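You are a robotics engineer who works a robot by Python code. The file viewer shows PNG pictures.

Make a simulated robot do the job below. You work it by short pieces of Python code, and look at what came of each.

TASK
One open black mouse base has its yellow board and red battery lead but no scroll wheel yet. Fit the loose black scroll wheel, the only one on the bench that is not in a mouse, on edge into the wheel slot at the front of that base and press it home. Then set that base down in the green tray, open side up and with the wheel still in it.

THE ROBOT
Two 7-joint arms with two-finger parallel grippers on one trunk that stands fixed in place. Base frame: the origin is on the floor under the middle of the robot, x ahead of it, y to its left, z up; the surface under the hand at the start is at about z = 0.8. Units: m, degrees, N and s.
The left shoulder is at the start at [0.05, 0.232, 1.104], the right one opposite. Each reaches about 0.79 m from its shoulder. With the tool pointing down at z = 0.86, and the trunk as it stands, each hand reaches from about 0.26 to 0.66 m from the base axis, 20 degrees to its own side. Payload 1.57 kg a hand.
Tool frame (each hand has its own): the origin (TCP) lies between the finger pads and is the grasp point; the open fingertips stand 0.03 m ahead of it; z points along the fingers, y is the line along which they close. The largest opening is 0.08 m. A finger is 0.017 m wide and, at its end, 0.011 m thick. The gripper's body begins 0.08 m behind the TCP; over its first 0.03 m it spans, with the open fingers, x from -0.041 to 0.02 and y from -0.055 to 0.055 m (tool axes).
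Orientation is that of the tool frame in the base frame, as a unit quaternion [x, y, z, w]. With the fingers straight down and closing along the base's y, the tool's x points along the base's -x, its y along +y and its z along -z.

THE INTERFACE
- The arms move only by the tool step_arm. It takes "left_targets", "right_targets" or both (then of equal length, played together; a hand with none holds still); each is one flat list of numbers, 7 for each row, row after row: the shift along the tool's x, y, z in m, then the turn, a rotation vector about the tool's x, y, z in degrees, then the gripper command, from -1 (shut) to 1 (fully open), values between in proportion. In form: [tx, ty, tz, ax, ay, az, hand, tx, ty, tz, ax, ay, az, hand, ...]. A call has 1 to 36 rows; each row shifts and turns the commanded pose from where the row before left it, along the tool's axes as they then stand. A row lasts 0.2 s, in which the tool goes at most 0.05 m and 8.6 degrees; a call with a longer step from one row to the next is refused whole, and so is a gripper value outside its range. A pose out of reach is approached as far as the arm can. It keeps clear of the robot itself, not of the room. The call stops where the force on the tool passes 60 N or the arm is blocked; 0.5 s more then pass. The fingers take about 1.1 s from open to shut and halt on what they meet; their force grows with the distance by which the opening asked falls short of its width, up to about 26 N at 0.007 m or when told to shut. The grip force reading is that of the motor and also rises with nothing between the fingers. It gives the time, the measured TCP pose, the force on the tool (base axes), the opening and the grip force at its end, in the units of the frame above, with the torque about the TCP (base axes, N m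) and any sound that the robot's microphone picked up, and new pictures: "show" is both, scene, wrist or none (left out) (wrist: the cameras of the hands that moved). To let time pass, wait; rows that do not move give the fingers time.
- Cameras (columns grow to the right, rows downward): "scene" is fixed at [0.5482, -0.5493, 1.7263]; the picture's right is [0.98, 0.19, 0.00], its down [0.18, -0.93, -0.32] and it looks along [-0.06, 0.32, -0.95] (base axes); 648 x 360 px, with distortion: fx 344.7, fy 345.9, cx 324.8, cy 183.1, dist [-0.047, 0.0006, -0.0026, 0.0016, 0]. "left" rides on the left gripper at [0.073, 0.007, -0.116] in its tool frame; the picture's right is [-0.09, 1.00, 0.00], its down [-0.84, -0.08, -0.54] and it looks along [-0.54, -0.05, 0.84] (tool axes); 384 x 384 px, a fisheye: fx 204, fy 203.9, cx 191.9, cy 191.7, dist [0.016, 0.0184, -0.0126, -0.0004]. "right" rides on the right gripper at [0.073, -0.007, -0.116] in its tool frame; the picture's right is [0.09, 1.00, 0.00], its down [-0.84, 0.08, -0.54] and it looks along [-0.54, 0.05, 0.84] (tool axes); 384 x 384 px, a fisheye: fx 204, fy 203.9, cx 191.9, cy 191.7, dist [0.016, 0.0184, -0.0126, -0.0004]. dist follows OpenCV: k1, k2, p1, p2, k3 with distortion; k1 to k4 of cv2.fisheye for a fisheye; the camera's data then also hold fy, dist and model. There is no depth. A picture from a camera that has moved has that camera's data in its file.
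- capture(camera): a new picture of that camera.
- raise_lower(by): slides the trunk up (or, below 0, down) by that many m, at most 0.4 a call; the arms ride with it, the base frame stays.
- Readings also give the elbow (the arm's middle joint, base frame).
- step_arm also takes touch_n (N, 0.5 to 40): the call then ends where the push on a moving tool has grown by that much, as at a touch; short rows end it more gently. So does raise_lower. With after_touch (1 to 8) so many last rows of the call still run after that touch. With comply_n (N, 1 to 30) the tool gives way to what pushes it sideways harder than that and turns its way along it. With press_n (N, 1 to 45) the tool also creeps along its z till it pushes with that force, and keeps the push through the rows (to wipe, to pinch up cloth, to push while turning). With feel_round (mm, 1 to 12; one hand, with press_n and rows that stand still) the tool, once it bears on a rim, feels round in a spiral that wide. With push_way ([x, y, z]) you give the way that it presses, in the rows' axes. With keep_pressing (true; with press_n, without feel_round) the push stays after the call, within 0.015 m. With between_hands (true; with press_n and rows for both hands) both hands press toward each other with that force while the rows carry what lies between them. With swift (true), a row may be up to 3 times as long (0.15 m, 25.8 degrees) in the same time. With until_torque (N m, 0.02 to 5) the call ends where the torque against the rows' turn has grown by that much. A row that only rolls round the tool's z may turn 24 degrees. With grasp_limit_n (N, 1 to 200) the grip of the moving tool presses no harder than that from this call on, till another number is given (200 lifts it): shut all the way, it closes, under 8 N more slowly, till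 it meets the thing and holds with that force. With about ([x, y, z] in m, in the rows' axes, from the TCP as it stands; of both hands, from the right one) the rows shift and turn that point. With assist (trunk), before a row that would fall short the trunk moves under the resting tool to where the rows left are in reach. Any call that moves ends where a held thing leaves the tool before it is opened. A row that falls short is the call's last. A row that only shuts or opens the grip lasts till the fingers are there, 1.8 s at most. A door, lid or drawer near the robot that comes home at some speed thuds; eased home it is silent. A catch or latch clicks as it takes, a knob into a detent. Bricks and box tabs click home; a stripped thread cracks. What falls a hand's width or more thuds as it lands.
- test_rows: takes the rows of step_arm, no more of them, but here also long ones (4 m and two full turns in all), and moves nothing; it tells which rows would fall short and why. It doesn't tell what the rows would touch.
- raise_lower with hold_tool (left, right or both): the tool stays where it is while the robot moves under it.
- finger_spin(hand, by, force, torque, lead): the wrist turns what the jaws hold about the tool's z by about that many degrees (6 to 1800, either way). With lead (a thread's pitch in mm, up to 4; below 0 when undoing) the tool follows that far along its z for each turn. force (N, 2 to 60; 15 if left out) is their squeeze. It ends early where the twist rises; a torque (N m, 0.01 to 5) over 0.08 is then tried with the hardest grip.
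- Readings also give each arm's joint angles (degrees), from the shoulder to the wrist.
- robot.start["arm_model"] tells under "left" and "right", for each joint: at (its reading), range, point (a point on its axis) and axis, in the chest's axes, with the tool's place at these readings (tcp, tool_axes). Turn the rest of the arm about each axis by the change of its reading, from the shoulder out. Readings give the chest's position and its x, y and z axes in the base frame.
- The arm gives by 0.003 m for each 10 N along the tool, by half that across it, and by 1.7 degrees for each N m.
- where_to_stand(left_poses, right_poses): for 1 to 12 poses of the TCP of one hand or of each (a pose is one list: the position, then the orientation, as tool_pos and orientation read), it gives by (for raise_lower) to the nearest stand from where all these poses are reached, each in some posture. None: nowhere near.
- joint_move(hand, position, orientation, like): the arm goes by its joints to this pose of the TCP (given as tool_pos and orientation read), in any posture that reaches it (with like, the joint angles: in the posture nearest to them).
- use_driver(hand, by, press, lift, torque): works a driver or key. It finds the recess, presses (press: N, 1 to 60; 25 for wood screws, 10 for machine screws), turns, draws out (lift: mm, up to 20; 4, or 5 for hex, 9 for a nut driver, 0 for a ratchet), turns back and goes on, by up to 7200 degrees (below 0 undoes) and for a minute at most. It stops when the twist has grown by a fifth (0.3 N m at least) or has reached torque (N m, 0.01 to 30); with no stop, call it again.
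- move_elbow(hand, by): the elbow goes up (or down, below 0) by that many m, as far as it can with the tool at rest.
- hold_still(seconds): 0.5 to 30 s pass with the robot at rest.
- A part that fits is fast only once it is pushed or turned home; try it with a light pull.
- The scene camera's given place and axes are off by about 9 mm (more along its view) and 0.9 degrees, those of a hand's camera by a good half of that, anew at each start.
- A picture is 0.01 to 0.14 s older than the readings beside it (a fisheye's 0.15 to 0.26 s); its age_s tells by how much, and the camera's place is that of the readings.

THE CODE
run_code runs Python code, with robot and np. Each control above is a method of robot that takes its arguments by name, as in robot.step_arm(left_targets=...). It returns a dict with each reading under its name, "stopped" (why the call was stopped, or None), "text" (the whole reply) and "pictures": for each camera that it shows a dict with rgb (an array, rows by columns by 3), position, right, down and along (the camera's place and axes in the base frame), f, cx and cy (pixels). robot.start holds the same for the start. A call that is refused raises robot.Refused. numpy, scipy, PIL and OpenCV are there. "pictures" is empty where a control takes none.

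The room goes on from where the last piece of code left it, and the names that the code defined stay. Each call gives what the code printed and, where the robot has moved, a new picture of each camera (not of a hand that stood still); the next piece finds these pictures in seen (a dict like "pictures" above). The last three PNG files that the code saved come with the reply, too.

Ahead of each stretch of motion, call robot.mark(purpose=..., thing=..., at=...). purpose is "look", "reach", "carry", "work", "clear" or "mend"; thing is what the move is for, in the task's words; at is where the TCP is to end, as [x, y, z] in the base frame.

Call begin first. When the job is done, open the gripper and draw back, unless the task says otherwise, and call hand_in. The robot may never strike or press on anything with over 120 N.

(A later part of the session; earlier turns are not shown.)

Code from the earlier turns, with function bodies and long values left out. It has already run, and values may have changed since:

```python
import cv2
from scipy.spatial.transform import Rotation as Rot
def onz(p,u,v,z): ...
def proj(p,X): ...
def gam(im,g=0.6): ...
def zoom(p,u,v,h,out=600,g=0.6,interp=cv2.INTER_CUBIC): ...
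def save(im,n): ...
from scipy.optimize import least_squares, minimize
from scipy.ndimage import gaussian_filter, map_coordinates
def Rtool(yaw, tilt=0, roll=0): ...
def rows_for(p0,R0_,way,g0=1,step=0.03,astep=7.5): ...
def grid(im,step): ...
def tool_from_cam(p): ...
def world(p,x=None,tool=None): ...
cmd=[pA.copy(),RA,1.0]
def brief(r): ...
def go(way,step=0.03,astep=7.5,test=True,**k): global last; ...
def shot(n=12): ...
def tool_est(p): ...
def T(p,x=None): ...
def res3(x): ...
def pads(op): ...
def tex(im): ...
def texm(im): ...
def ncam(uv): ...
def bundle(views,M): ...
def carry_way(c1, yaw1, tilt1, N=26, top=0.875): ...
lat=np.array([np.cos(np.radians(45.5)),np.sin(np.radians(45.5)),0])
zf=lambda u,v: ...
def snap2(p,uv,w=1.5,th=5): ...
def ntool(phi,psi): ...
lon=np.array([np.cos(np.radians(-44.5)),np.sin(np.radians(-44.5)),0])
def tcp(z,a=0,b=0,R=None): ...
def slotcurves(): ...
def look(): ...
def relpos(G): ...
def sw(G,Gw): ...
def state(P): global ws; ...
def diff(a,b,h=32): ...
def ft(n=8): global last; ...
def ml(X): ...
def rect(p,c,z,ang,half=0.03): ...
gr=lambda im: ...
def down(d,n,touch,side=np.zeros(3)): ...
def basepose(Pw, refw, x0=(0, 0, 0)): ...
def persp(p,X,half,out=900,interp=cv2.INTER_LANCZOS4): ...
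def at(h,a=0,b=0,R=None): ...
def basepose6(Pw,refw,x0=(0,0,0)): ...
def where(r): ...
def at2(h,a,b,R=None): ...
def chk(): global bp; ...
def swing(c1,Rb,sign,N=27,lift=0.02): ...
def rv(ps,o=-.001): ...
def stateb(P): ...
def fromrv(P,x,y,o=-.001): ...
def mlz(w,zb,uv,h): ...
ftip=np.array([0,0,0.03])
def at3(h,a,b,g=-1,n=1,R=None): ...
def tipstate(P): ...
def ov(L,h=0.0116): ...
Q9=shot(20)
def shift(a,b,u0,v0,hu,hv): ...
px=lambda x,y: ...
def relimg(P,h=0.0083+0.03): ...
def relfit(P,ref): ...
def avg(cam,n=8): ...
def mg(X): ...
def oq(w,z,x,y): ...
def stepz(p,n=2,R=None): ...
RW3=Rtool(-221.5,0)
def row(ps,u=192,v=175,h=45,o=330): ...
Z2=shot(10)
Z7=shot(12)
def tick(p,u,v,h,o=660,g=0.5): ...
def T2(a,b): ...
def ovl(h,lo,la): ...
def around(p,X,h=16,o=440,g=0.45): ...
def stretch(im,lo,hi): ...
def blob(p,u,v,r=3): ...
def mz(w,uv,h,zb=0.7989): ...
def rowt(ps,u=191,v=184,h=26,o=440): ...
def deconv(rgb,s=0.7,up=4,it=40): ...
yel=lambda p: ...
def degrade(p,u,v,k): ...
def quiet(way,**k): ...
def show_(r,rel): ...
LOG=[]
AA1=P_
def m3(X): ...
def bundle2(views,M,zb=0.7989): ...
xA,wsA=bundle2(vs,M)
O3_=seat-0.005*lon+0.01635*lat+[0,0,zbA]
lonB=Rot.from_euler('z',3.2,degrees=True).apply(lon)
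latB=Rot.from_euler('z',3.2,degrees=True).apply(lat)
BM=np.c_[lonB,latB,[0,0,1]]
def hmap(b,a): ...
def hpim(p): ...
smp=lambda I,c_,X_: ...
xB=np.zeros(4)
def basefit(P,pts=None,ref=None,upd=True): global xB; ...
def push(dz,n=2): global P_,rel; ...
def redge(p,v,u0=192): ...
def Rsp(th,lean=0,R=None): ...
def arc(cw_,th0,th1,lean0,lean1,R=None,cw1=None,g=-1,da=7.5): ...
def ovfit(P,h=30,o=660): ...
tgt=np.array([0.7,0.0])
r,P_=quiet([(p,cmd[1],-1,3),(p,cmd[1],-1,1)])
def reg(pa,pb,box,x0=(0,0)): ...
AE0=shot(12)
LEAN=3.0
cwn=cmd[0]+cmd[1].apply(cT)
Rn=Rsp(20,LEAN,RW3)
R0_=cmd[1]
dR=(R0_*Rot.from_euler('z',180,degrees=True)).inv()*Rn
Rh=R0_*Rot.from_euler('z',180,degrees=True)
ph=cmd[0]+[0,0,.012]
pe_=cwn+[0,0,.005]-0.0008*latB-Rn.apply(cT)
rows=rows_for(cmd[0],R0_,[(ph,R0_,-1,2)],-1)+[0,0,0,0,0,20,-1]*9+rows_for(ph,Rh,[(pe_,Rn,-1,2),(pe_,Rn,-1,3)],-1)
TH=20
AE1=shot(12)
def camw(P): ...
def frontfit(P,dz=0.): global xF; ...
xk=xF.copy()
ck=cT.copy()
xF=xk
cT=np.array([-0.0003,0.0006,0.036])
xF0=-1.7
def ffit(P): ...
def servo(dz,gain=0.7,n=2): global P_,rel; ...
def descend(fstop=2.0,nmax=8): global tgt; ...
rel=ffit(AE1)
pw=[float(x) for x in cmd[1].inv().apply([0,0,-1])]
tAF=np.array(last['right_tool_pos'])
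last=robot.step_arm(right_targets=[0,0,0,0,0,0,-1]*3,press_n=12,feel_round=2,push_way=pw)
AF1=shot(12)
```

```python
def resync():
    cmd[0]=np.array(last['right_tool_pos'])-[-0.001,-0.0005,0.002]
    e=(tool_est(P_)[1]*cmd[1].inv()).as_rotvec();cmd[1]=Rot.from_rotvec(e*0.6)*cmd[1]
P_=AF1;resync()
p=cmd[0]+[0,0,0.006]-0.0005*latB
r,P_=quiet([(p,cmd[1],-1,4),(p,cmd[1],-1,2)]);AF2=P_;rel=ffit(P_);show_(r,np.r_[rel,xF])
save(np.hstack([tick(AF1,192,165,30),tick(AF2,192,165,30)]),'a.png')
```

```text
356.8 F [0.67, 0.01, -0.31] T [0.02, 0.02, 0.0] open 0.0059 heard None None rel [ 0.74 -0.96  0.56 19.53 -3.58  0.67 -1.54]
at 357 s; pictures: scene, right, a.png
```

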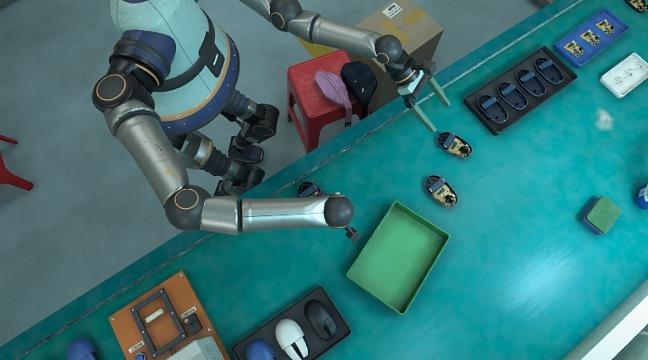

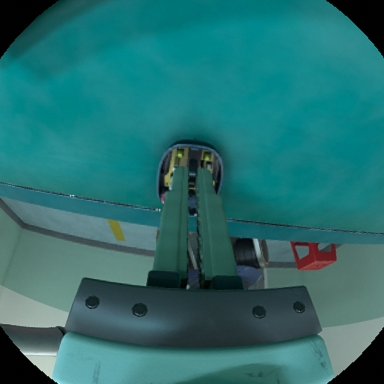

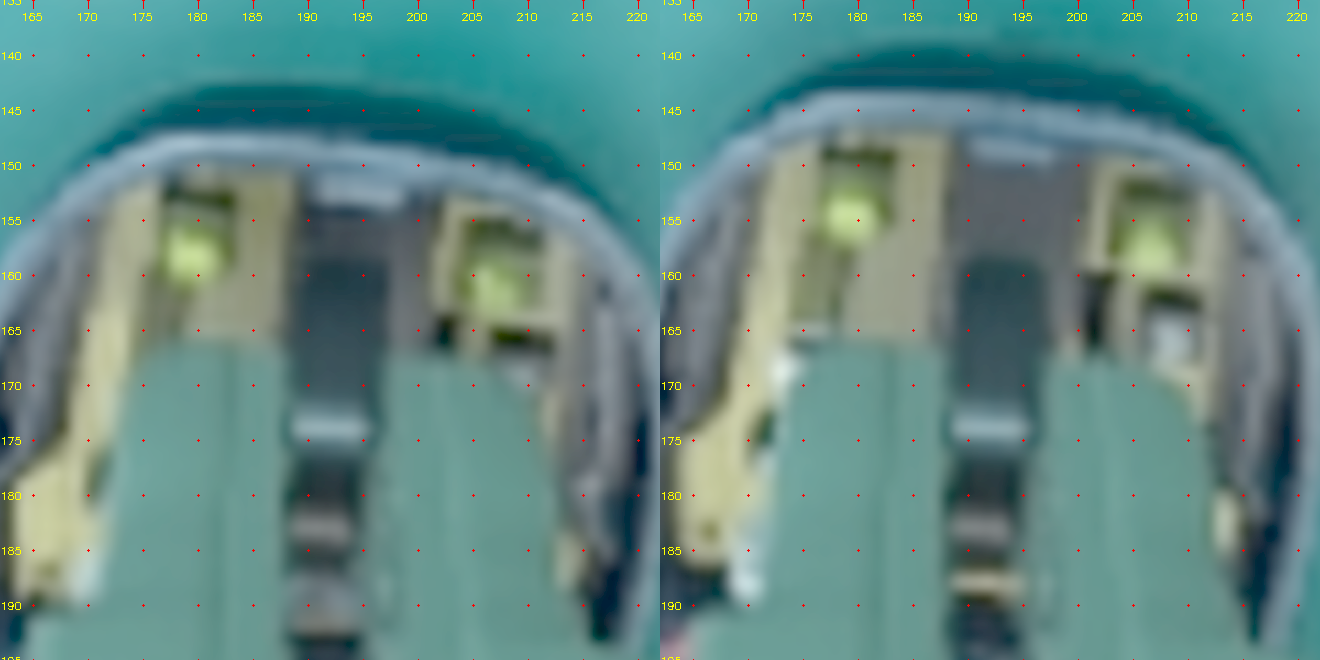

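```python
def benchfit(P,ref,x0):
    # same parametrisation as relfit, on bench texture
    pts=np.array([(b,a,0) for b in np.arange(-60,110,1.5) for a in np.arange(-110,110,1.5) if (abs(a)>55 or b>45)])/1000
    def X(x):
        q=Rot.from_euler('zyx',[x[2],x[4],x[5]],degrees=True).apply(pts)+np.array([x[0],x[1],x[3]])/1000;return np.c_[q[:,0],-q[:,1],0.03+0.0205-q[:,2]]
    def im(p): 
        g=np.log(gaussian_filter(p['rgb'].astype(float)@[.299,.587,.114],1.2)+15);return g-gaussian_filter(g,6)
    ia,ib=im(ref),im(P);Tp=T(P);sm=lambda I,X_: map_coordinates(I,proj(Tp,X_).T[::-1],order=3)
    rf=sm(ia,X(np.zeros(6)))
    return -least_squares(lambda x:np.r_[(sm(ib,X(x))-rf)*100,x[4:]*3],np.r_[-np.array(x0)+.011,.01,.01],loss='soft_l1',f_scale=.5).x
for nm_ in 'Q7 Q8 Q10 Q11 U1 U2 U4 V1 V2 V4 V5 X1 X2 X4 X5 X6 Y1 Y2 Z1 Z2 Z3 Z6 Z7 Z8 Z9'.split():
    p=globals()[nm_];a=relfit2(p,Q9,[0,-3,-1,14]) if nm_=='X6' else relfit(p,Q9)
    t=(p['tool'][0]-Q9['tool'][0]);yw=np.degrees((p['tool'][1]*Q9['tool'][1].inv()).as_rotvec()[2])
    b=benchfit(p,Q9,[t@lon*1000,t@lat*1000,yw,a[3]]);print(nm_,'tool-base',a.round(2),'tool-bench',b.round(2),'base moved',(b[:4]-a).round(2))
```

```text
Q7 tool-base [-0.3  -1.1   0.36 -0.1 ] tool-bench [ 0.21 -1.6  -0.1  -0.02 -0.11 -0.25] base moved [ 0.51 -0.5  -0.46  0.08]
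Q8 tool-base [-0.5  -0.69  0.48  2.47] tool-bench [-0.73 -1.1  -0.02  2.29  0.16 -0.12] base moved [-0.23 -0.41 -0.5  -0.18]
Q10 tool-base [-0.11 -0.07 -0.13  0.91] tool-bench [ 0.46  0.1  -0.04  1.11  0.12 -0.15] base moved [0.57 0.17 0.1  0.2 ]
Q11 tool-base [-0.15 -0.15 -0.04  3.1 ] tool-bench [ 0.43  0.11 -0.01  3.22  0.12 -0.15] base moved [0.58 0.26 0.03 0.12]
U1 tool-base [ 0.5  -0.62 -0.12  0.21] tool-bench [ 0.98 -0.31 -0.02  0.06  0.06 -0.21] base moved [ 0.48  0.32  0.1  -0.15]
U2 tool-base [-0.58 -0.52 -0.81 -0.17] tool-bench [ 0.02  0.88 -0.    0.1   0.09 -0.18] base moved [0.6  1.4  0.8  0.27]
U4 tool-base [-0.68 -0.43 -0.89 -0.4 ] tool-bench [-0.04  1.25  0.02 -0.08 -0.02  0.07] base moved [0.64 1.68 0.9  0.33]
V1 tool-base [ 0.28 -0.11 -1.05  2.42] tool-bench [ 0.54  1.79 -0.    2.58  0.1  -0.15] base moved [0.26 1.89 1.05 0.16]
V2 tool-base [ 0.23 -0.12 -1.03  0.13] tool-bench [ 0.4   1.9  -0.01 -0.06  0.05 -0.19] base moved [ 0.18  2.02  1.02 -0.19]
V4 tool-base [ 0.12 -0.06 -1.   -0.01] tool-bench [ 0.39  2.03  0.03 -0.13 -0.26  0.16] base moved [ 0.27  2.09  1.03 -0.12]
V5 tool-base [-0.18 -0.5  -1.07  7.79] tool-bench [-0.47  1.17  0.    8.14  0.16 -0.17] base moved [-0.29  1.67  1.07  0.36]
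X1 tool-base [ 0.51 -0.51 -0.23  3.45] tool-bench [ 0.12  1.21  0.83  3.36  0.08 -0.12] base moved [-0.39  1.72  1.06 -0.09]
X2 tool-base [-0.37 -0.23 -1.37  0.06] tool-bench [-0.88  3.25  0.82  0.09  0.06 -0.3 ] base moved [-0.51  3.49  2.19  0.03]
X4 tool-base [-0.37 -0.08 -1.39 -0.05] tool-bench [-0.91  3.45  0.86 -0.12  0.21 -0.16] base moved [-0.54  3.53  2.26 -0.07]
X5 tool-base [-0.17 -0.13 -1.36  0.15] tool-bench [-0.68  3.34  0.83 -0.09  0.21 -0.09] base moved [-0.52  3.47  2.19 -0.25]
X6 tool-base [-0.84 -3.19 -1.73 14.69] tool-bench [-0.75  3.01  0.77 14.68  0.11  0.  ] base moved [ 0.09  6.2   2.5  -0.02]
Y1 tool-base [-1.84  0.14  0.3   6.6 ] tool-bench [-1.44  6.23  3.02  6.95  0.13  0.05] base moved [0.4  6.09 2.72 0.34]
Y2 tool-base [-2.02  0.27  0.28  6.36] tool-bench [-1.53  6.42  3.05  6.68 -0.13  0.31] base moved [0.49 6.15 2.77 0.32]
Z1 tool-base [-1.97 -0.67  0.32  1.59] tool-bench [-1.41  5.41  3.05  2.46  0.2  -0.22] base moved [0.57 6.08 2.73 0.87]
Z2 tool-base [-1.81  0.11  0.09  0.71] tool-bench [-1.6   6.47  3.09  0.84  0.3  -0.22] base moved [0.21 6.36 3.   0.12]
Z3 tool-base [-1.74 -0.07 -0.27  4.45] tool-bench [-1.22  6.78  3.13  4.98  0.27 -0.2 ] base moved [0.52 6.85 3.39 0.53]
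Z6 tool-base [-1.23 -0.16 -0.18  3.9 ] tool-bench [-0.75  6.72  3.09  4.37  0.24 -0.18] base moved [0.48 6.89 3.27 0.47]
Z7 tool-base [-1.31 -0.13 -0.35  0.36] tool-bench [-0.84  6.78  3.05  0.76  0.18 -0.21] base moved [0.47 6.9  3.4  0.4 ]
Z8 tool-base [-1.44 -0.38 -0.24  0.1 ] tool-bench [-0.79  6.61  3.11  0.64 -0.07  0.18] base moved [0.65 6.99 3.35 0.54]
Z9 tool-base [-0.95 -0.76 -0.42  4.53] tool-bench [-0.79  6.95  3.06  4.67  0.06  0.01] base moved [0.16 7.71 3.48 0.14]
at 357 s; pictures: none, as the robot has not moved
```

```python
cwn=cmd[0]+cmd[1].apply(cT)
way=[(cmd[0]+[0,0,.012],cmd[1],-1,2)]+arc(cwn+[0,0,.012],20,0,LEAN,LEAN,R=RW3,cw1=cwn+[0,0,.032]);Rn=way[-1][1];TH=0
pe_=cwn+[0,0,.008]-Rn.apply(cT)-0.0005*lonB
robot.mark(purpose='work',thing='scroll wheel',at=[float(x) for x in pe_-[0,0,.013]])
r,P_=quiet(way+[(pe_,Rn,-1,3),(pe_,Rn,-1,2)]);xF0=-2.2;xF=np.array([-2.2,1.2,-.5]);rel=ffit(P_);show_(r,np.r_[rel,xF]);AG0=P_
descend(1.5)
print(relfit2(P_,Q9,[-1.4,0,0,0]))
save(np.hstack([ovfit(AG0),ovfit(LOG[-1][1])]),'a.png')
```

```text
358.9 F [-0.24, 0.12, -0.12] T [-0.03, 0.02, 0.03] open 0.0059 heard None None rel [ 0.06 -1.13  0.55 28.58 -2.64  1.63 -0.57]
359.8 F [0.57, -0.41, 0.08] T [-0.02, 0.02, 0.03] open 0.0059 heard None None rel [-0.83 -0.46  0.65 24.37 -1.33  1.28 -0.63]
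360.7 F [0.28, 0.05, -0.07] T [0.02, 0.02, 0.0] open 0.0058 heard None None rel [ 0.09 -1.14  0.76 21.28 -1.16  1.43 -0.77]
361.6 F [-0.17, -0.7, -0.43] T [0.02, -0.01, -0.01] open 0.0058 heard None None rel [-0.28 -0.73  0.92 19.14 -1.56  3.23 -0.9 ]
362.5 F [0.29, -0.11, 0.22] T [-0.03, 0.0, -0.01] open 0.0058 heard None None rel [ 0.66 -1.31  0.4  16.58 -0.95  2.86 -0.37]
363.4 F [-0.45, -1.41, 5.63] T [-0.11, 0.05, -0.02] open 0.0058 heard None None rel [-0.25 -1.9   0.56 15.28  0.06  2.77 -0.59]
[-1.1052 -0.823   0.109   0.8729]
at 364 s; pictures: scene, right, a.png
```

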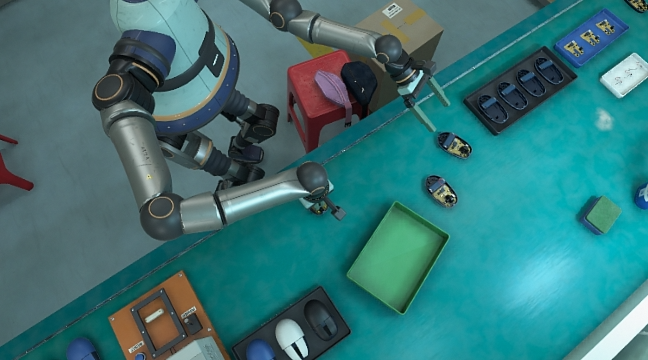

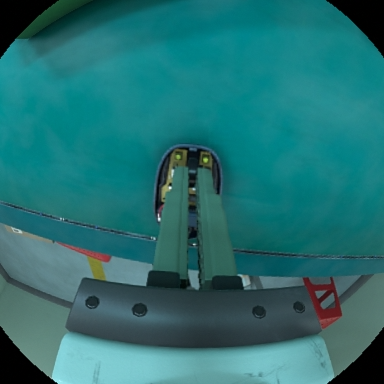

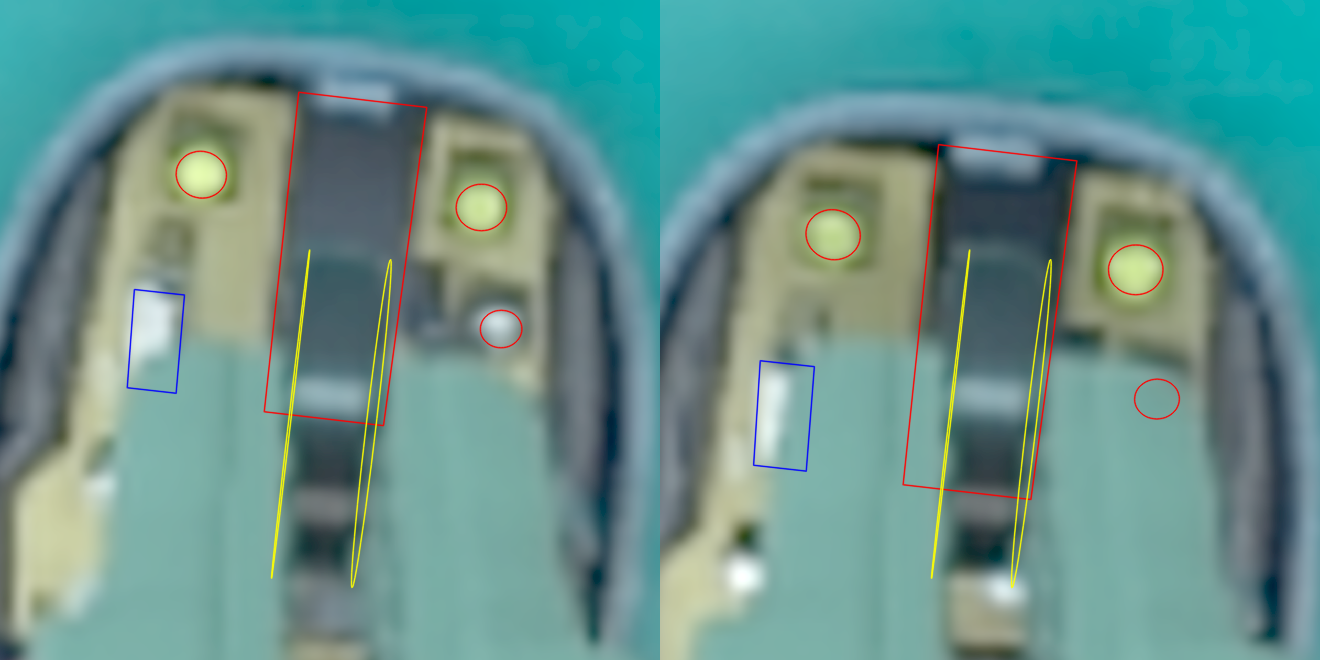

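```python
cT=np.array([-0.0003,0.0004,0.036]);LEAN=0.8
cwn=cmd[0]+cmd[1].apply(cT);Rn=Rsp(0,LEAN,RW3)
c1_=cwn+[0,0,.004]+0.0009*latB;c2_=c1_+[0,0,-.0015]+0.0003*latB;c3_=c2_+[0,0,-.0052]-0.0005*latB
r,P_=quiet([(c1_-Rn.apply(cT),Rn,-1,3),(c2_-Rn.apply(cT),Rn,-1,2),(c3_-Rn.apply(cT),Rn,-1,3),(c3_-Rn.apply(cT),Rn,-1,3)]);rel=ffit(P_);show_(r,np.r_[rel,xF]);AG1=P_
print(relfit2(P_,Q9,[-1.4,0,0,0]))
save(np.hstack([ovfit(Z7),ovfit(AG1)]),'a.png')
```

```text
366.2 F [0.2, -0.53, 7.39] T [0.04, 0.03, 0.01] open 0.0058 heard None None rel [-0.09 -0.48  0.29 14.44 -0.59  3.85 -0.26]
[-0.9555  0.1428 -0.487   0.2856]
at 366 s; pictures: scene, a.png
```

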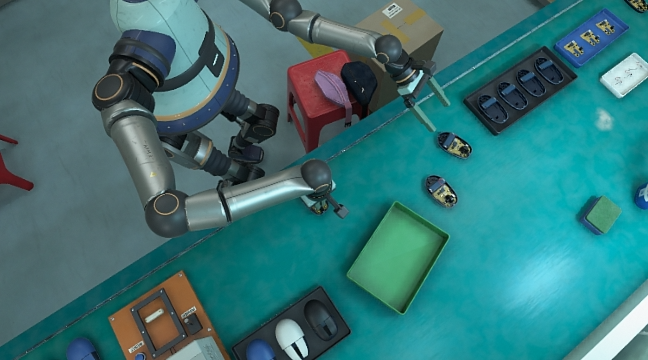

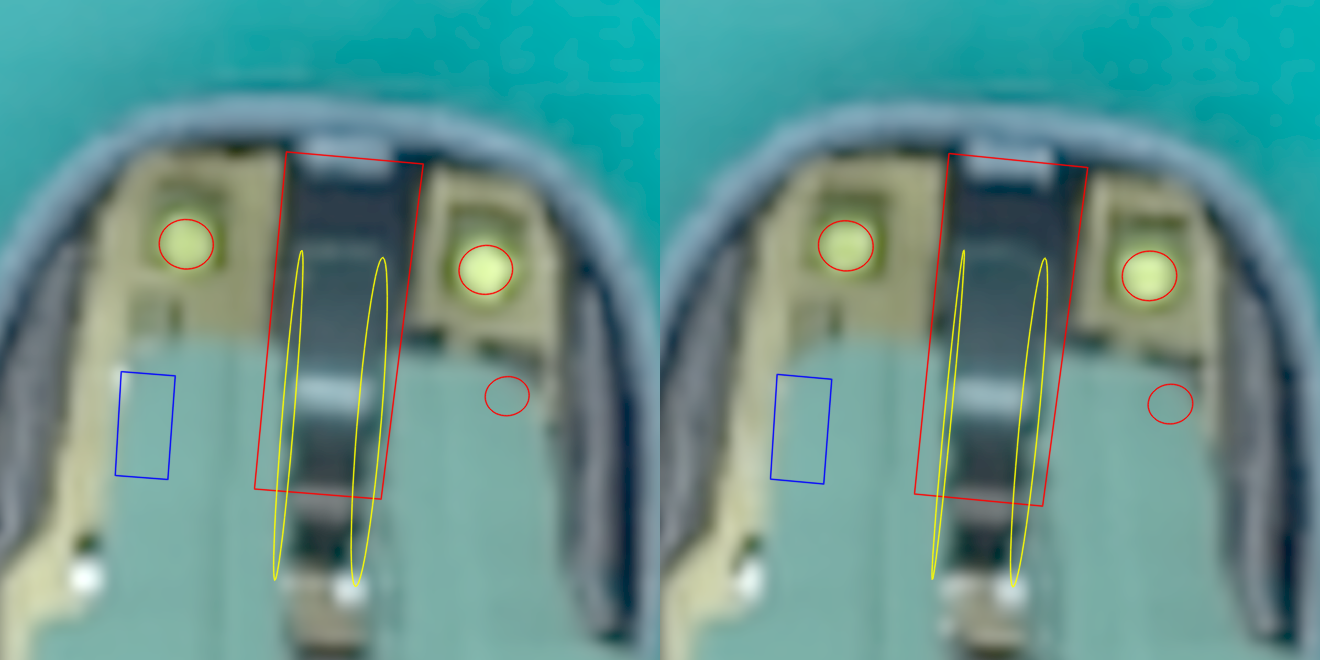

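```python
p3=cmd[0].copy();p4=p3+[0,0,-.0027]-0.0002*latB
r,P_=quiet([(p4,Rn,-1,2),(p4,Rn,-1,2)]);show_(r,relfit2(P_,Q9,[-1.4,0,0,0]))
p5=p3+[0,0,.0035]+0.0002*latB
r,P_=quiet([(p5,Rn,-1,4),(p5,Rn,-1,2)]);show_(r,relfit2(P_,Q9,[-1.4,0,0,0]));AG2=P_
p6=p5+[0,0,.0025]
r,P_=quiet([(p5,Rn,-0.75,1),(p6,Rn,-0.75,2),(p6,Rn,-0.75,2)]);show_(r,relfit2(P_,Q9,[-1.4,0,0,2]));AG3=P_
save(np.hstack([tick(AG2,192,170,22),tick(AG3,192,170,22)]),'a.png')
```

```text
367.1 F [-1.06, 0.51, 12.22] T [0.01, 0.07, -0.02] open 0.0058 heard None None rel [-0.99  0.16 -0.53  0.2 ]
369.6 F [1.04, -0.12, 1.79] T [0.09, 0.0, 0.02] open 0.0058 heard None None rel [-0.99  0.13 -0.41  0.2 ]
371.0 F [-0.01, -0.1, 0.04] T [0.0, -0.03, -0.02] open 0.0097 heard None None rel [-0.39 -0.45 -0.19  1.58]
at 371 s; pictures: scene, right, a.png
```

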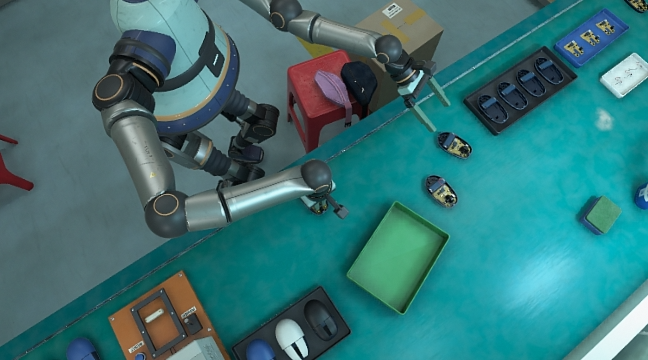

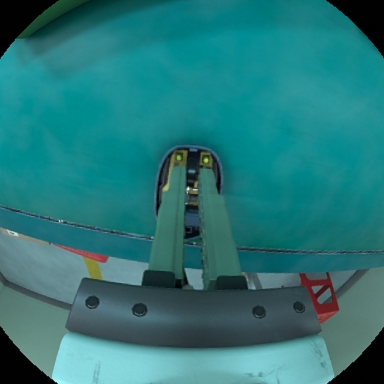

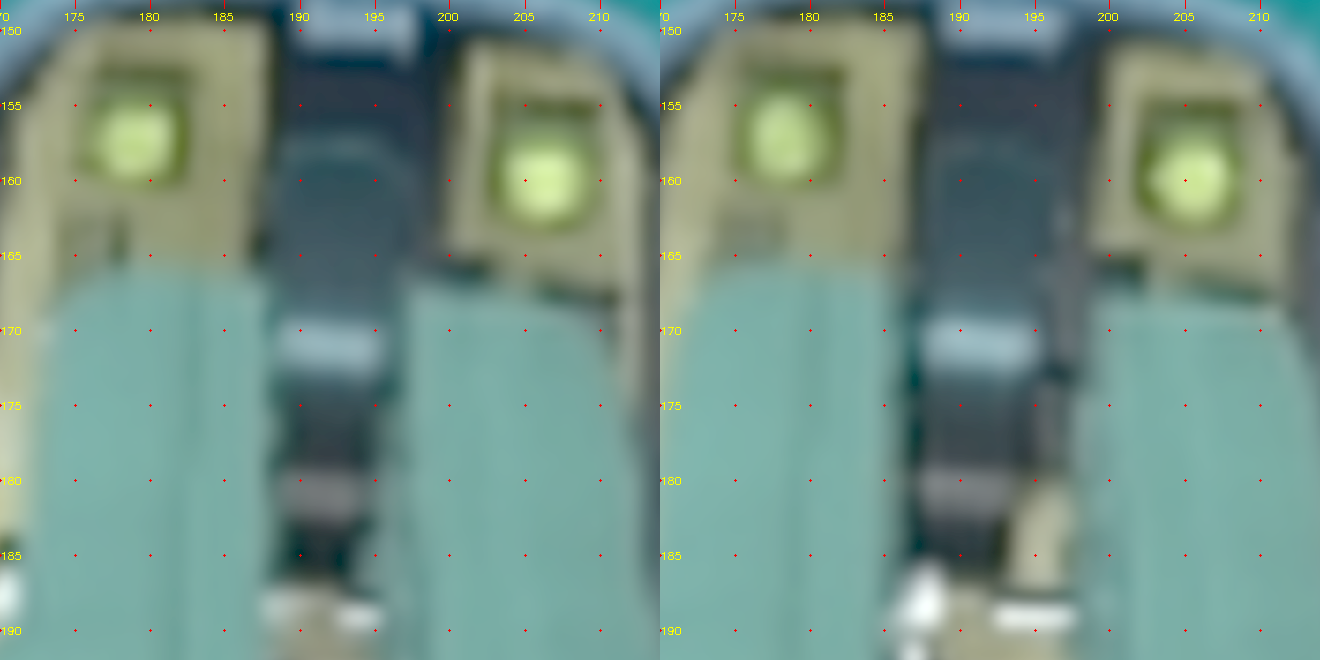

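```python
p7=p6-0.0035*latB
r,P_=quiet([(p7,Rn,-0.75,5),(p7,Rn,-0.75,2)]);AG4=P_;a=relfit2(P_,Q9,[-.4,-3,0,1.6]);show_(r,a)
print(benchfit(AG4,AG3,[0,-3.5,0,0]).round(2))
save(np.hstack([tick(AG3,192,170,22),tick(AG4,190,170,22)]),'a.png')
```

```text
372.5 F [0.42, 0.44, -0.02] T [-0.01, -0.03, 0.0] open 0.0097 heard None None rel [-1.66 -2.85 -0.27  1.2 ]
[-0.92 -2.66  0.02  0.37 -0.13 -0.02]
at 373 s; pictures: scene, a.png
```

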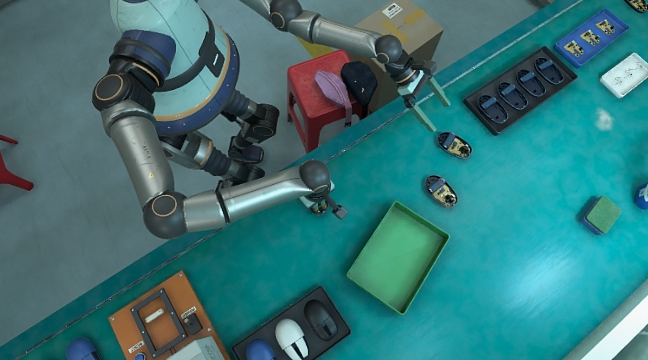

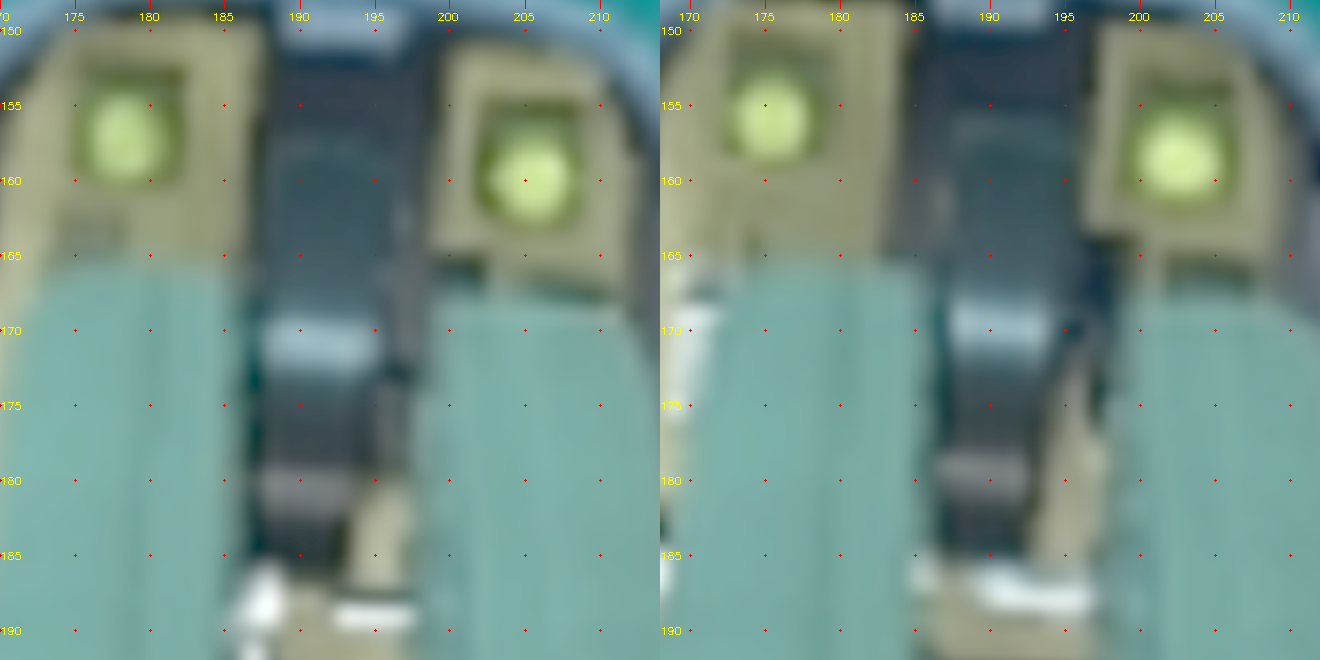

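```python
frontfit(AG4);print(xF);cW=AG4['fit'][1]+[0,0,.0145]-0.002*latB
Rl=Rtool(-221.5-72,22);pl=cW+[0,0,.022]+0.004*latB-Rl.apply(ftip)
way=[(p6+[0,0,.006]-0.002*latB,Rn,-0.6,2),(p6+[0,0,.014]-0.002*latB,Rtool(-221.5-8,2),-0.3,1),(pl,Rl,0.15),(pl,Rl,0.15,2)]
robot.mark(purpose='look',thing='scroll wheel',at=[float(x) for x in pl])
print(robot.test_rows(right_targets=rows_for(cmd[0],cmd[1],way,cmd[2],0.03,8.4))['text'])
r=go(way,astep=8.4);AH1=shot(30)
save(np.hstack([tick(AH1,192,165,30),stretch(zoom(AH1,192,165,20,660,1,cv2.INTER_LANCZOS4),0,70)]),'a.png')
```

```text
[-1.9263  2.0512 -0.3883]
every row is in reach
stopped: None | pos [ 0.4789 -0.314   0.8641] d_cmd(mm) [ 0.2609 -2.475   0.8845] rot err [ 0.22  0.65 -0.15]
clock: 375.2
right_contact_force: [-0.4, -0.3, 1.6]
right_mean force: [0.12, 0.2, 0.36]
right_wrist_torque: [0.0, 0.01, 0.01]
right_opening: 0.0464
right_finger_force: 0.2
right_joint angles: [97.0, 65.3, -108.2, 92.2, -71.0, 62.4, 134.2]
right_elbow: [0.1932, -0.4923, 1.1151]
right joints allow a turn about the tool's z of: [40.0, -300.0]
chest position: [0.0005, 0.0001, 1.1059]
cam-derived d_cmd [-0.0109 -2.2861  1.6214] [ 0.24  0.68 -0.2 ]
at 375 s; pictures: scene, right, a.png
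```

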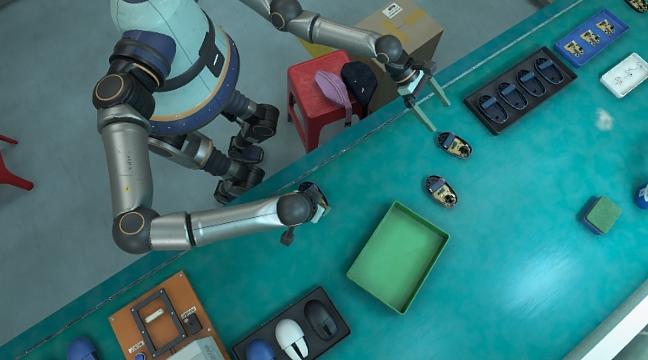

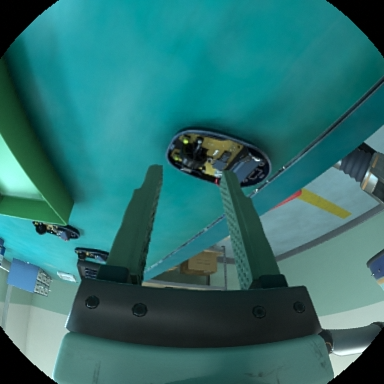

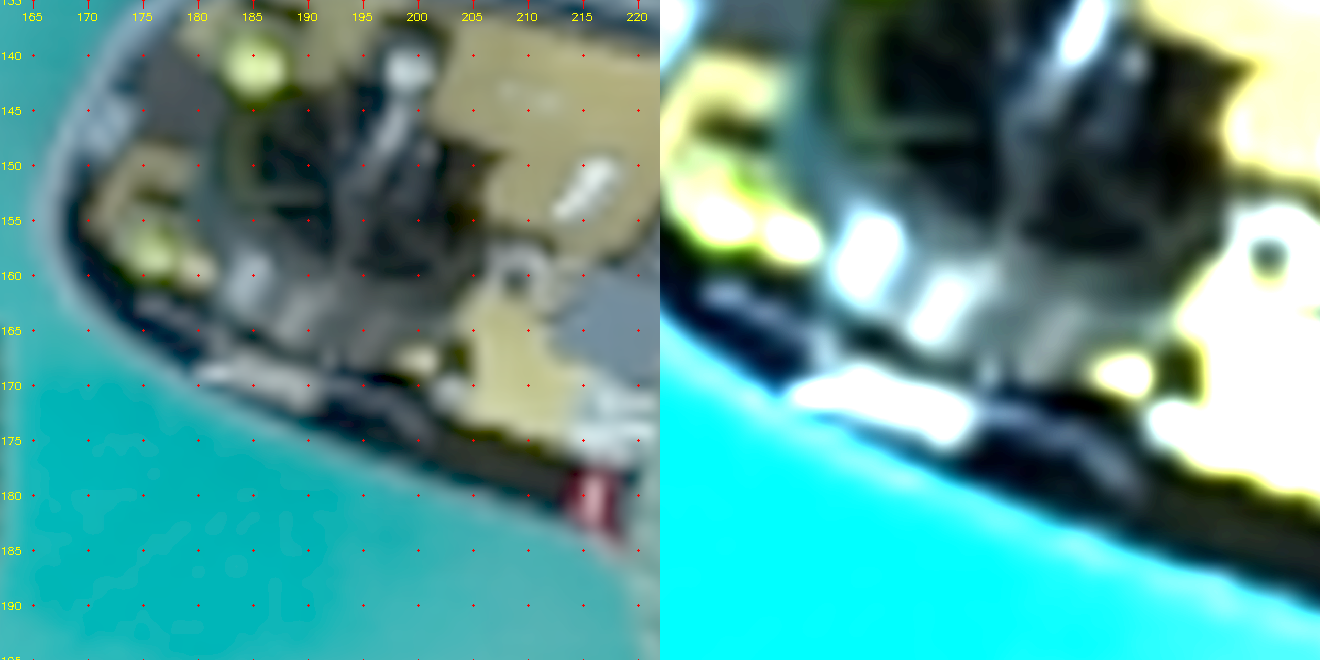

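```python
print(frontfit(AH1),xF);print(frontfit(AH1),xF)
c_,O_,M_=AH1['fit']
ims=[]
for la in (-5.0,-8.3):
    a_=(np.arange(600)-299.5)*0.00006;U,V=np.meshgrid(a_,a_)
    uv=proj(c_,O_+[0,0,.0145]+la/1000*M_[:,1]+U.reshape(-1,1)*M_[:,0]-V.reshape(-1,1)*np.array([0,0,1.])).astype(np.float32).reshape(600,600,2)
    ims.append(grid(stretch(cv2.remap(AH1['rgb'],uv[...,0],uv[...,1],cv2.INTER_LANCZOS4),0,40),50))
save(np.hstack(ims),'a.png')
save(np.hstack([gam(stretch(persp(c_,O_+[0,0,.0145],0.024,660),0,150),.5),ovfit(AH1,40)]),'b.png')
```

```text
[ -0.3854   0.646  -54.5477  32.2977] [-1.2565  3.8871 -0.1296]
[ -0.3839   0.6717 -54.5871  32.2977] [-1.2566  3.8622 -0.0003]
at 375 s; pictures: a.png, b.png
```

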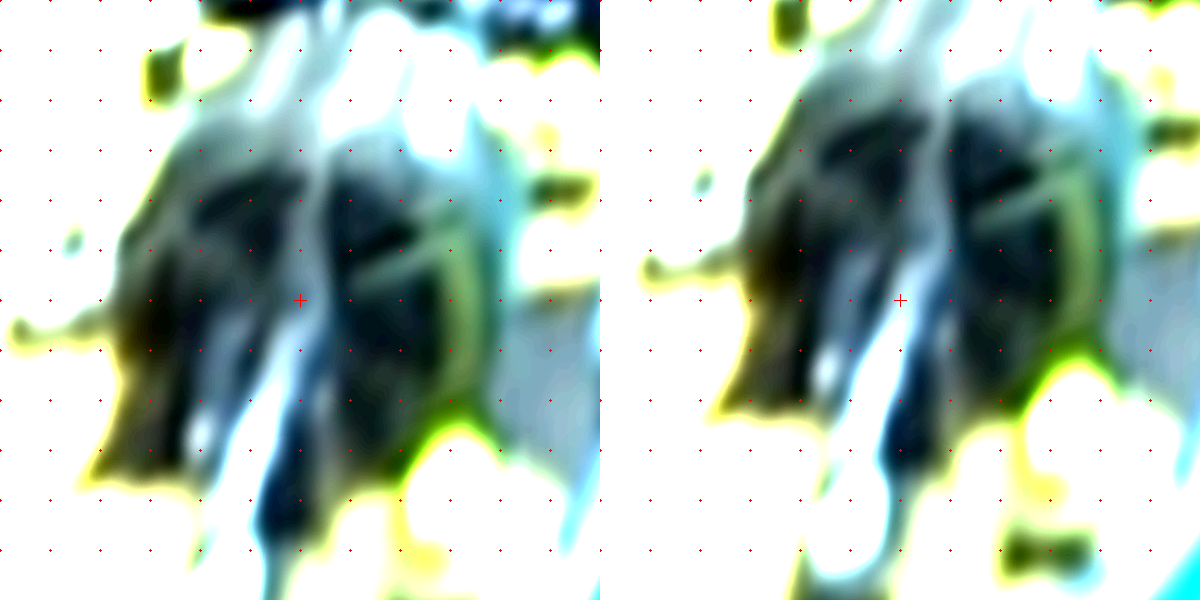

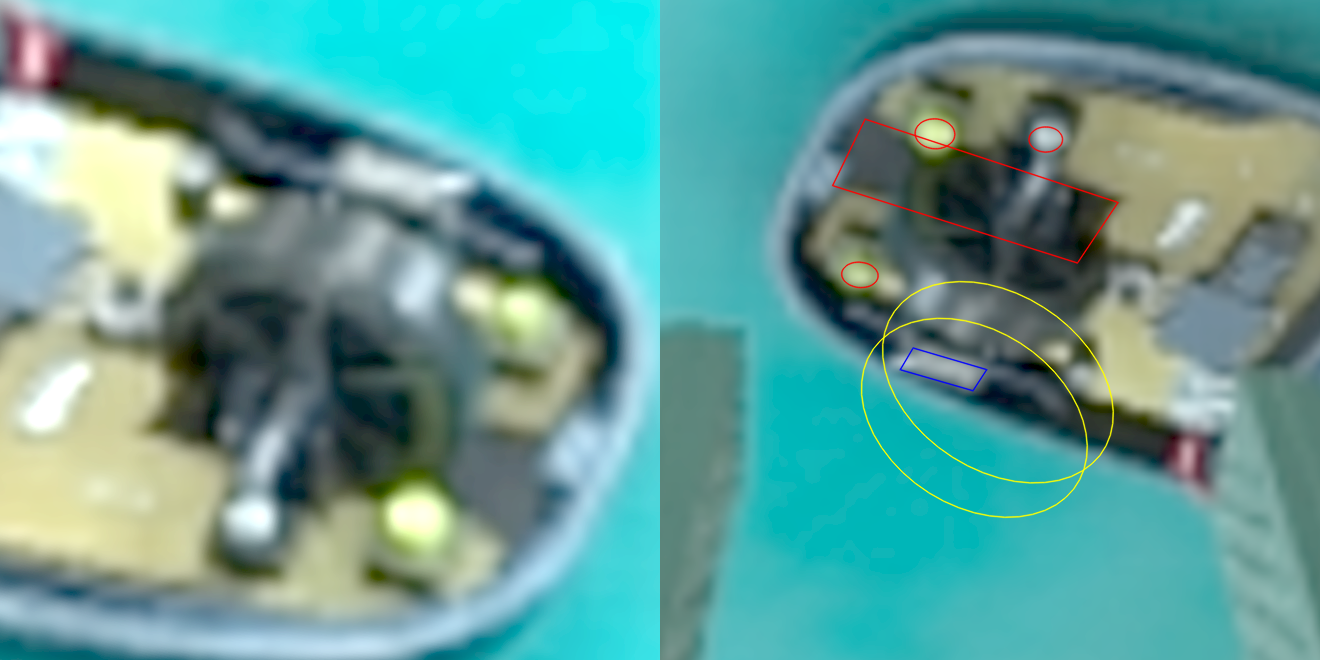

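```python
xF=np.array([-1.2,3.2,-.2]);xF0=-1.2;cT=np.array([0.,0.0003,0.037]);LEAN=0;TH=35
offc=np.array([-0.001,-0.0008,0.0015])   # actual minus commanded
def wpos(lo,la,h): return O3_+BM@np.array([xF0+lo,xF[1]+la,h])/1000-offc
Rn=Rsp(35,0,RW3);pg=wpos(0.2,-2.0,14.5)-Rn.apply(cT);pa=pg-Rn.apply([0,0,.007])
Rm=cmd[1]*Rot.from_rotvec((cmd[1].inv()*Rn).as_rotvec()*0.5)
way=[(wpos(2,-2,36)-Rm.apply(cT),Rm,-0.1),(wpos(6,-2,30)-Rn.apply(cT),Rn,-0.5),(pa,Rn,-0.55,2),(pa,Rn,-0.55,2)]
robot.mark(purpose='reach',thing='scroll wheel',at=[float(x) for x in pg])
r=go(way,astep=8.4);AI1=P_=shot(12);rel=ffit(P_);print(rel,xF,'want',np.array([0.2+7*np.sin(np.radians(35)),-2,0,14.5+7*np.cos(np.radians(35))]))
save(np.hstack([tick(AI1,192,165,30),ovfit(AI1)]),'a.png')
```

```text
stopped: None | pos [ 0.5023 -0.3216  0.8501] d_cmd(mm) [ 0.2071 -1.9958  2.1579] rot err [0.14 0.46 0.51]
clock: 378.1
right_contact_force: [0.7, 0.0, -0.2]
right_mean force: [0.2, 0.33, -0.3]
right_wrist_torque: [0.01, 0.0, 0.03]
right_opening: 0.017
right_finger_force: 0.1
right_joint angles: [83.5, 27.3, -103.0, 21.6, -57.1, 108.1, 36.1]
right_elbow: [0.3185, -0.3518, 1.0737]
right joints allow a turn about the tool's z of: [140.0, -210.0]
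chest position: [0.0004, 0.0001, 1.1064]
cam-derived d_cmd [ 0.5926 -1.8016 -0.1974] [0.03 0.35 0.24]
[ 6.2047 -1.0861  1.1219 19.2082] [-2.6375  2.3535 -1.0373] want [ 4.215  -2.      0.     20.2341]
at 378 s; pictures: scene, right, a.png
```

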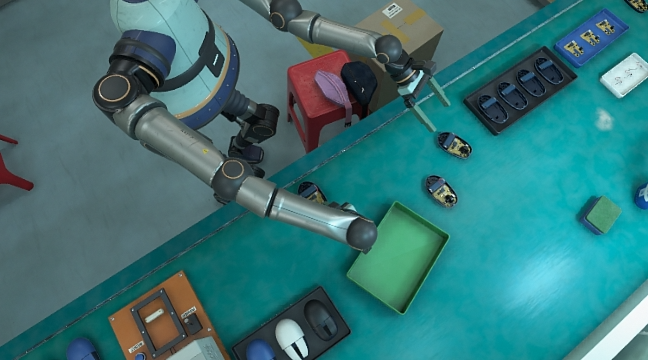

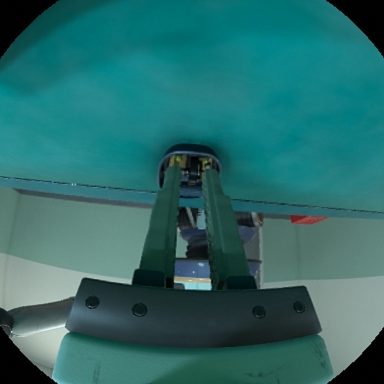

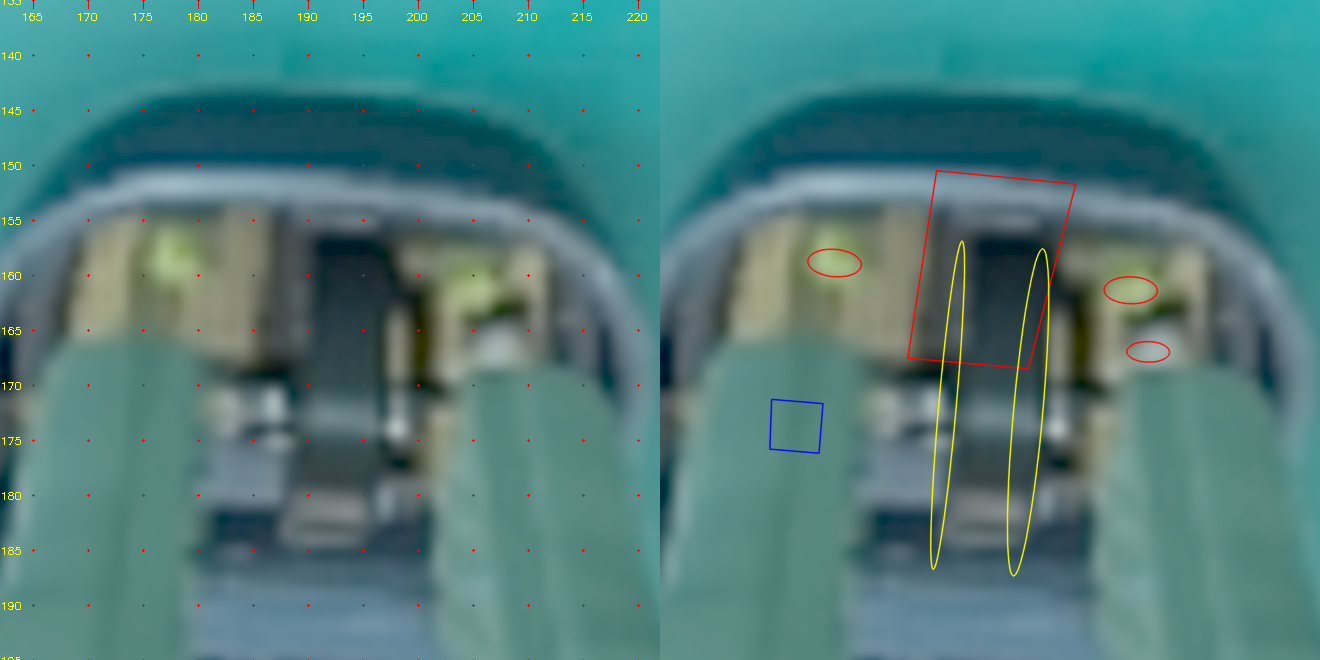

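```python
p=cmd[0]+BM@np.array([-5.8,-0.9,-4.6])/1000
r,P_=quiet([(p,Rn,-0.6,3),(p,Rn,-0.6,2)]);AI2=P_;rel=ffit(P_);show_(r,np.r_[rel,xF])
if np.linalg.norm(r['right_mean force'])<1.0:
    r,P_=quiet([(p,Rn,-1,1),(p,Rn,-1,2)]);AI3=P_;rel=ffit(P_);show_(r,np.r_[rel,xF])
save(np.hstack([ovfit(AI2),ovfit(P_)]),'a.png')
```

```text
379.2 F [-0.07, -0.08, -0.03] T [-0.01, 0.02, -0.03] open 0.017 heard None None rel [ 0.76 -2.66  0.47 14.37 -2.94  2.42 -0.41]
380.2 F [0.13, -0.35, 0.06] T [0.01, -0.01, -0.02] open 0.0056 heard None None rel [ 0.41 -2.2  -1.79 14.74 -2.11  1.84  1.85]
at 380 s; pictures: scene, right, a.png
```

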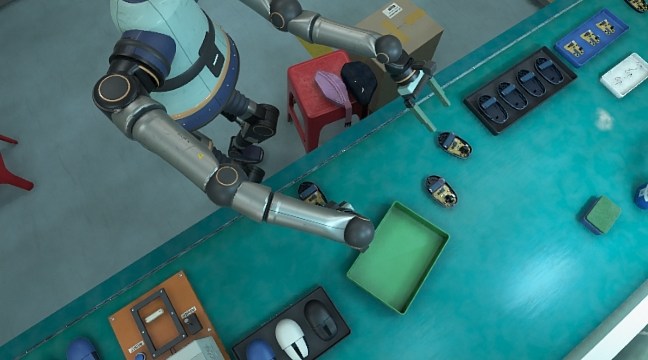

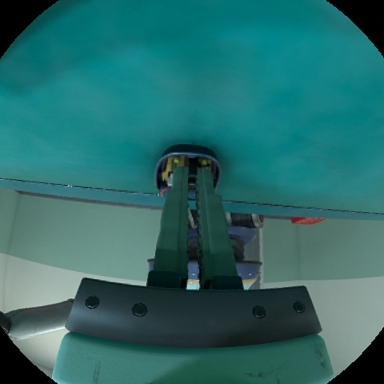

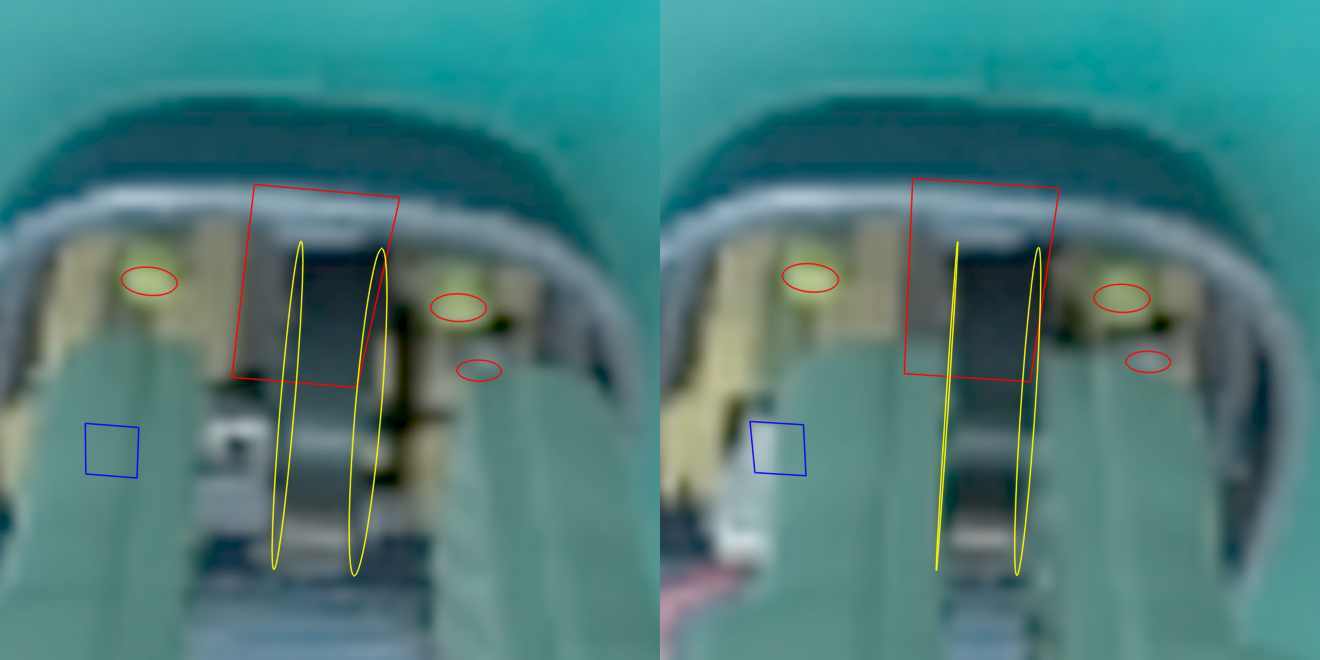

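```python
cT=np.array([-0.0003,0.0003,0.0365]);xF[2]=-0.3;xF0=-1.5
def ffit(P):
    rl=frontfit(P);d=xF[0]-xF0;s_,c_=np.sin(np.radians(TH+27)),np.cos(np.radians(TH+27))
    rl[0]+=d*s_*s_*0.7;rl[3]+=d*s_*c_*0.7;return rl
def mv(d,n,hold=2,pre=()):
    global rel,P_
    p=cmd[0]+BM@np.array(d,float)/1000
    r,P_=quiet([(cmd[0]+BM@np.array(q,float)/1000,cmd[1],cmd[2],k) for q,k in pre]+[(p,cmd[1],cmd[2],n),(p,cmd[1],cmd[2],hold)])
    rel=ffit(P_);show_(r,np.r_[rel,xF]);LOG.append((r,P_,rel.copy()))
    if r.get('heard'): raise Exception('HEARD '+str(r['heard']))
    return r
def swingto(th,R=RW3):
    global TH,rel,P_
    cwn=cmd[0]+cmd[1].apply(cT);up=cwn+BM@np.array([-rel[0],-1.2-rel[1],max(2,23-rel[3])])/1000
    way=[(up-cmd[1].apply(cT),cmd[1],-1,2)]+arc(up,TH,th,0,0,R=R,cw1=up+[0,0,.008],da=8)
    Rn=way[-1][1];p=up+[0,0,.001]-Rn.apply(cT)
    robot.mark(purpose='work',thing='scroll wheel',at=[float(x) for x in p-[0,0,.0095]])
    way+=[(p,Rn,-1,2),(p,Rn,-1,2)]
    t=robot.test_rows(right_targets=rows_for(cmd[0],cmd[1],way,-1))['text']
    if t!='every row is in reach': raise Exception(t)
    r,P_=quiet(way);TH=th;rel=ffit(P_);rel=ffit(P_);show_(r,np.r_[rel,xF]);LOG.append((r,P_,rel.copy()))
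    if r.get('heard'): raise Exception('HEARD '+str(r['heard']))
def seat_():
    d=[-rel[0]*.8,(-1.1-rel[1])*.8,17.8-rel[3]]
    r=mv(d,2,pre=[([d[0],d[1],d[2]*.25],1)])
    if r['right_mean force'][2]>1.5: raise Exception('early contact')
    d=[-rel[0]*.8,(-0.3-rel[1])*.9,13.6-rel[3]]
    r=mv(d,2,pre=[([d[0],d[1],d[2]*.25],1)])
    dz=-(11-r['right_mean force'][2])/1.9
    r=mv([0,0.08*dz,dz],3);return dz
def pull(dz):
    Pp=P_;r=mv([0,-0.08*dz-0.3,-dz+5],3,pre=[([0,-0.08*dz,-dz],2)]);return Pp,P_
swingto(0)
dz=seat_();Pp,Pq=pull(dz)
save(np.hstack([ovfit(Pp),ovfit(Pq)]),'a.png')
```

```text
382.5 F [0.0, -0.28, 0.26] T [0.0, -0.01, 0.0] open 0.0056 heard None None rel [ 1.45 -2.57  0.02 24.43 -0.62  2.67 -0.19]
383.6 F [-0.48, -0.26, 0.46] T [0.0, -0.01, 0.02] open 0.0056 heard None None rel [-0.9  -0.78  0.03 19.25 -1.13  2.84 -0.2 ]
384.7 F [-1.26, -2.14, 5.22] T [-0.15, 0.09, 0.05] open 0.0056 heard None None rel [ 0.15 -1.03  0.3  15.4  -1.3   2.97 -0.56]
385.8 F [-1.49, -2.21, 10.54] T [-0.22, 0.12, 0.01] open 0.0056 heard None None rel [ 0.4  -0.71  0.01 15.36 -0.87  3.07 -0.29]
387.3 F [-0.23, -0.33, -0.01] T [0.0, -0.01, -0.01] open 0.0056 heard None None rel [-0.17 -1.92  0.02 17.92 -0.39  4.07 -0.15]
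at 387 s; pictures: scene, right, a.png
```

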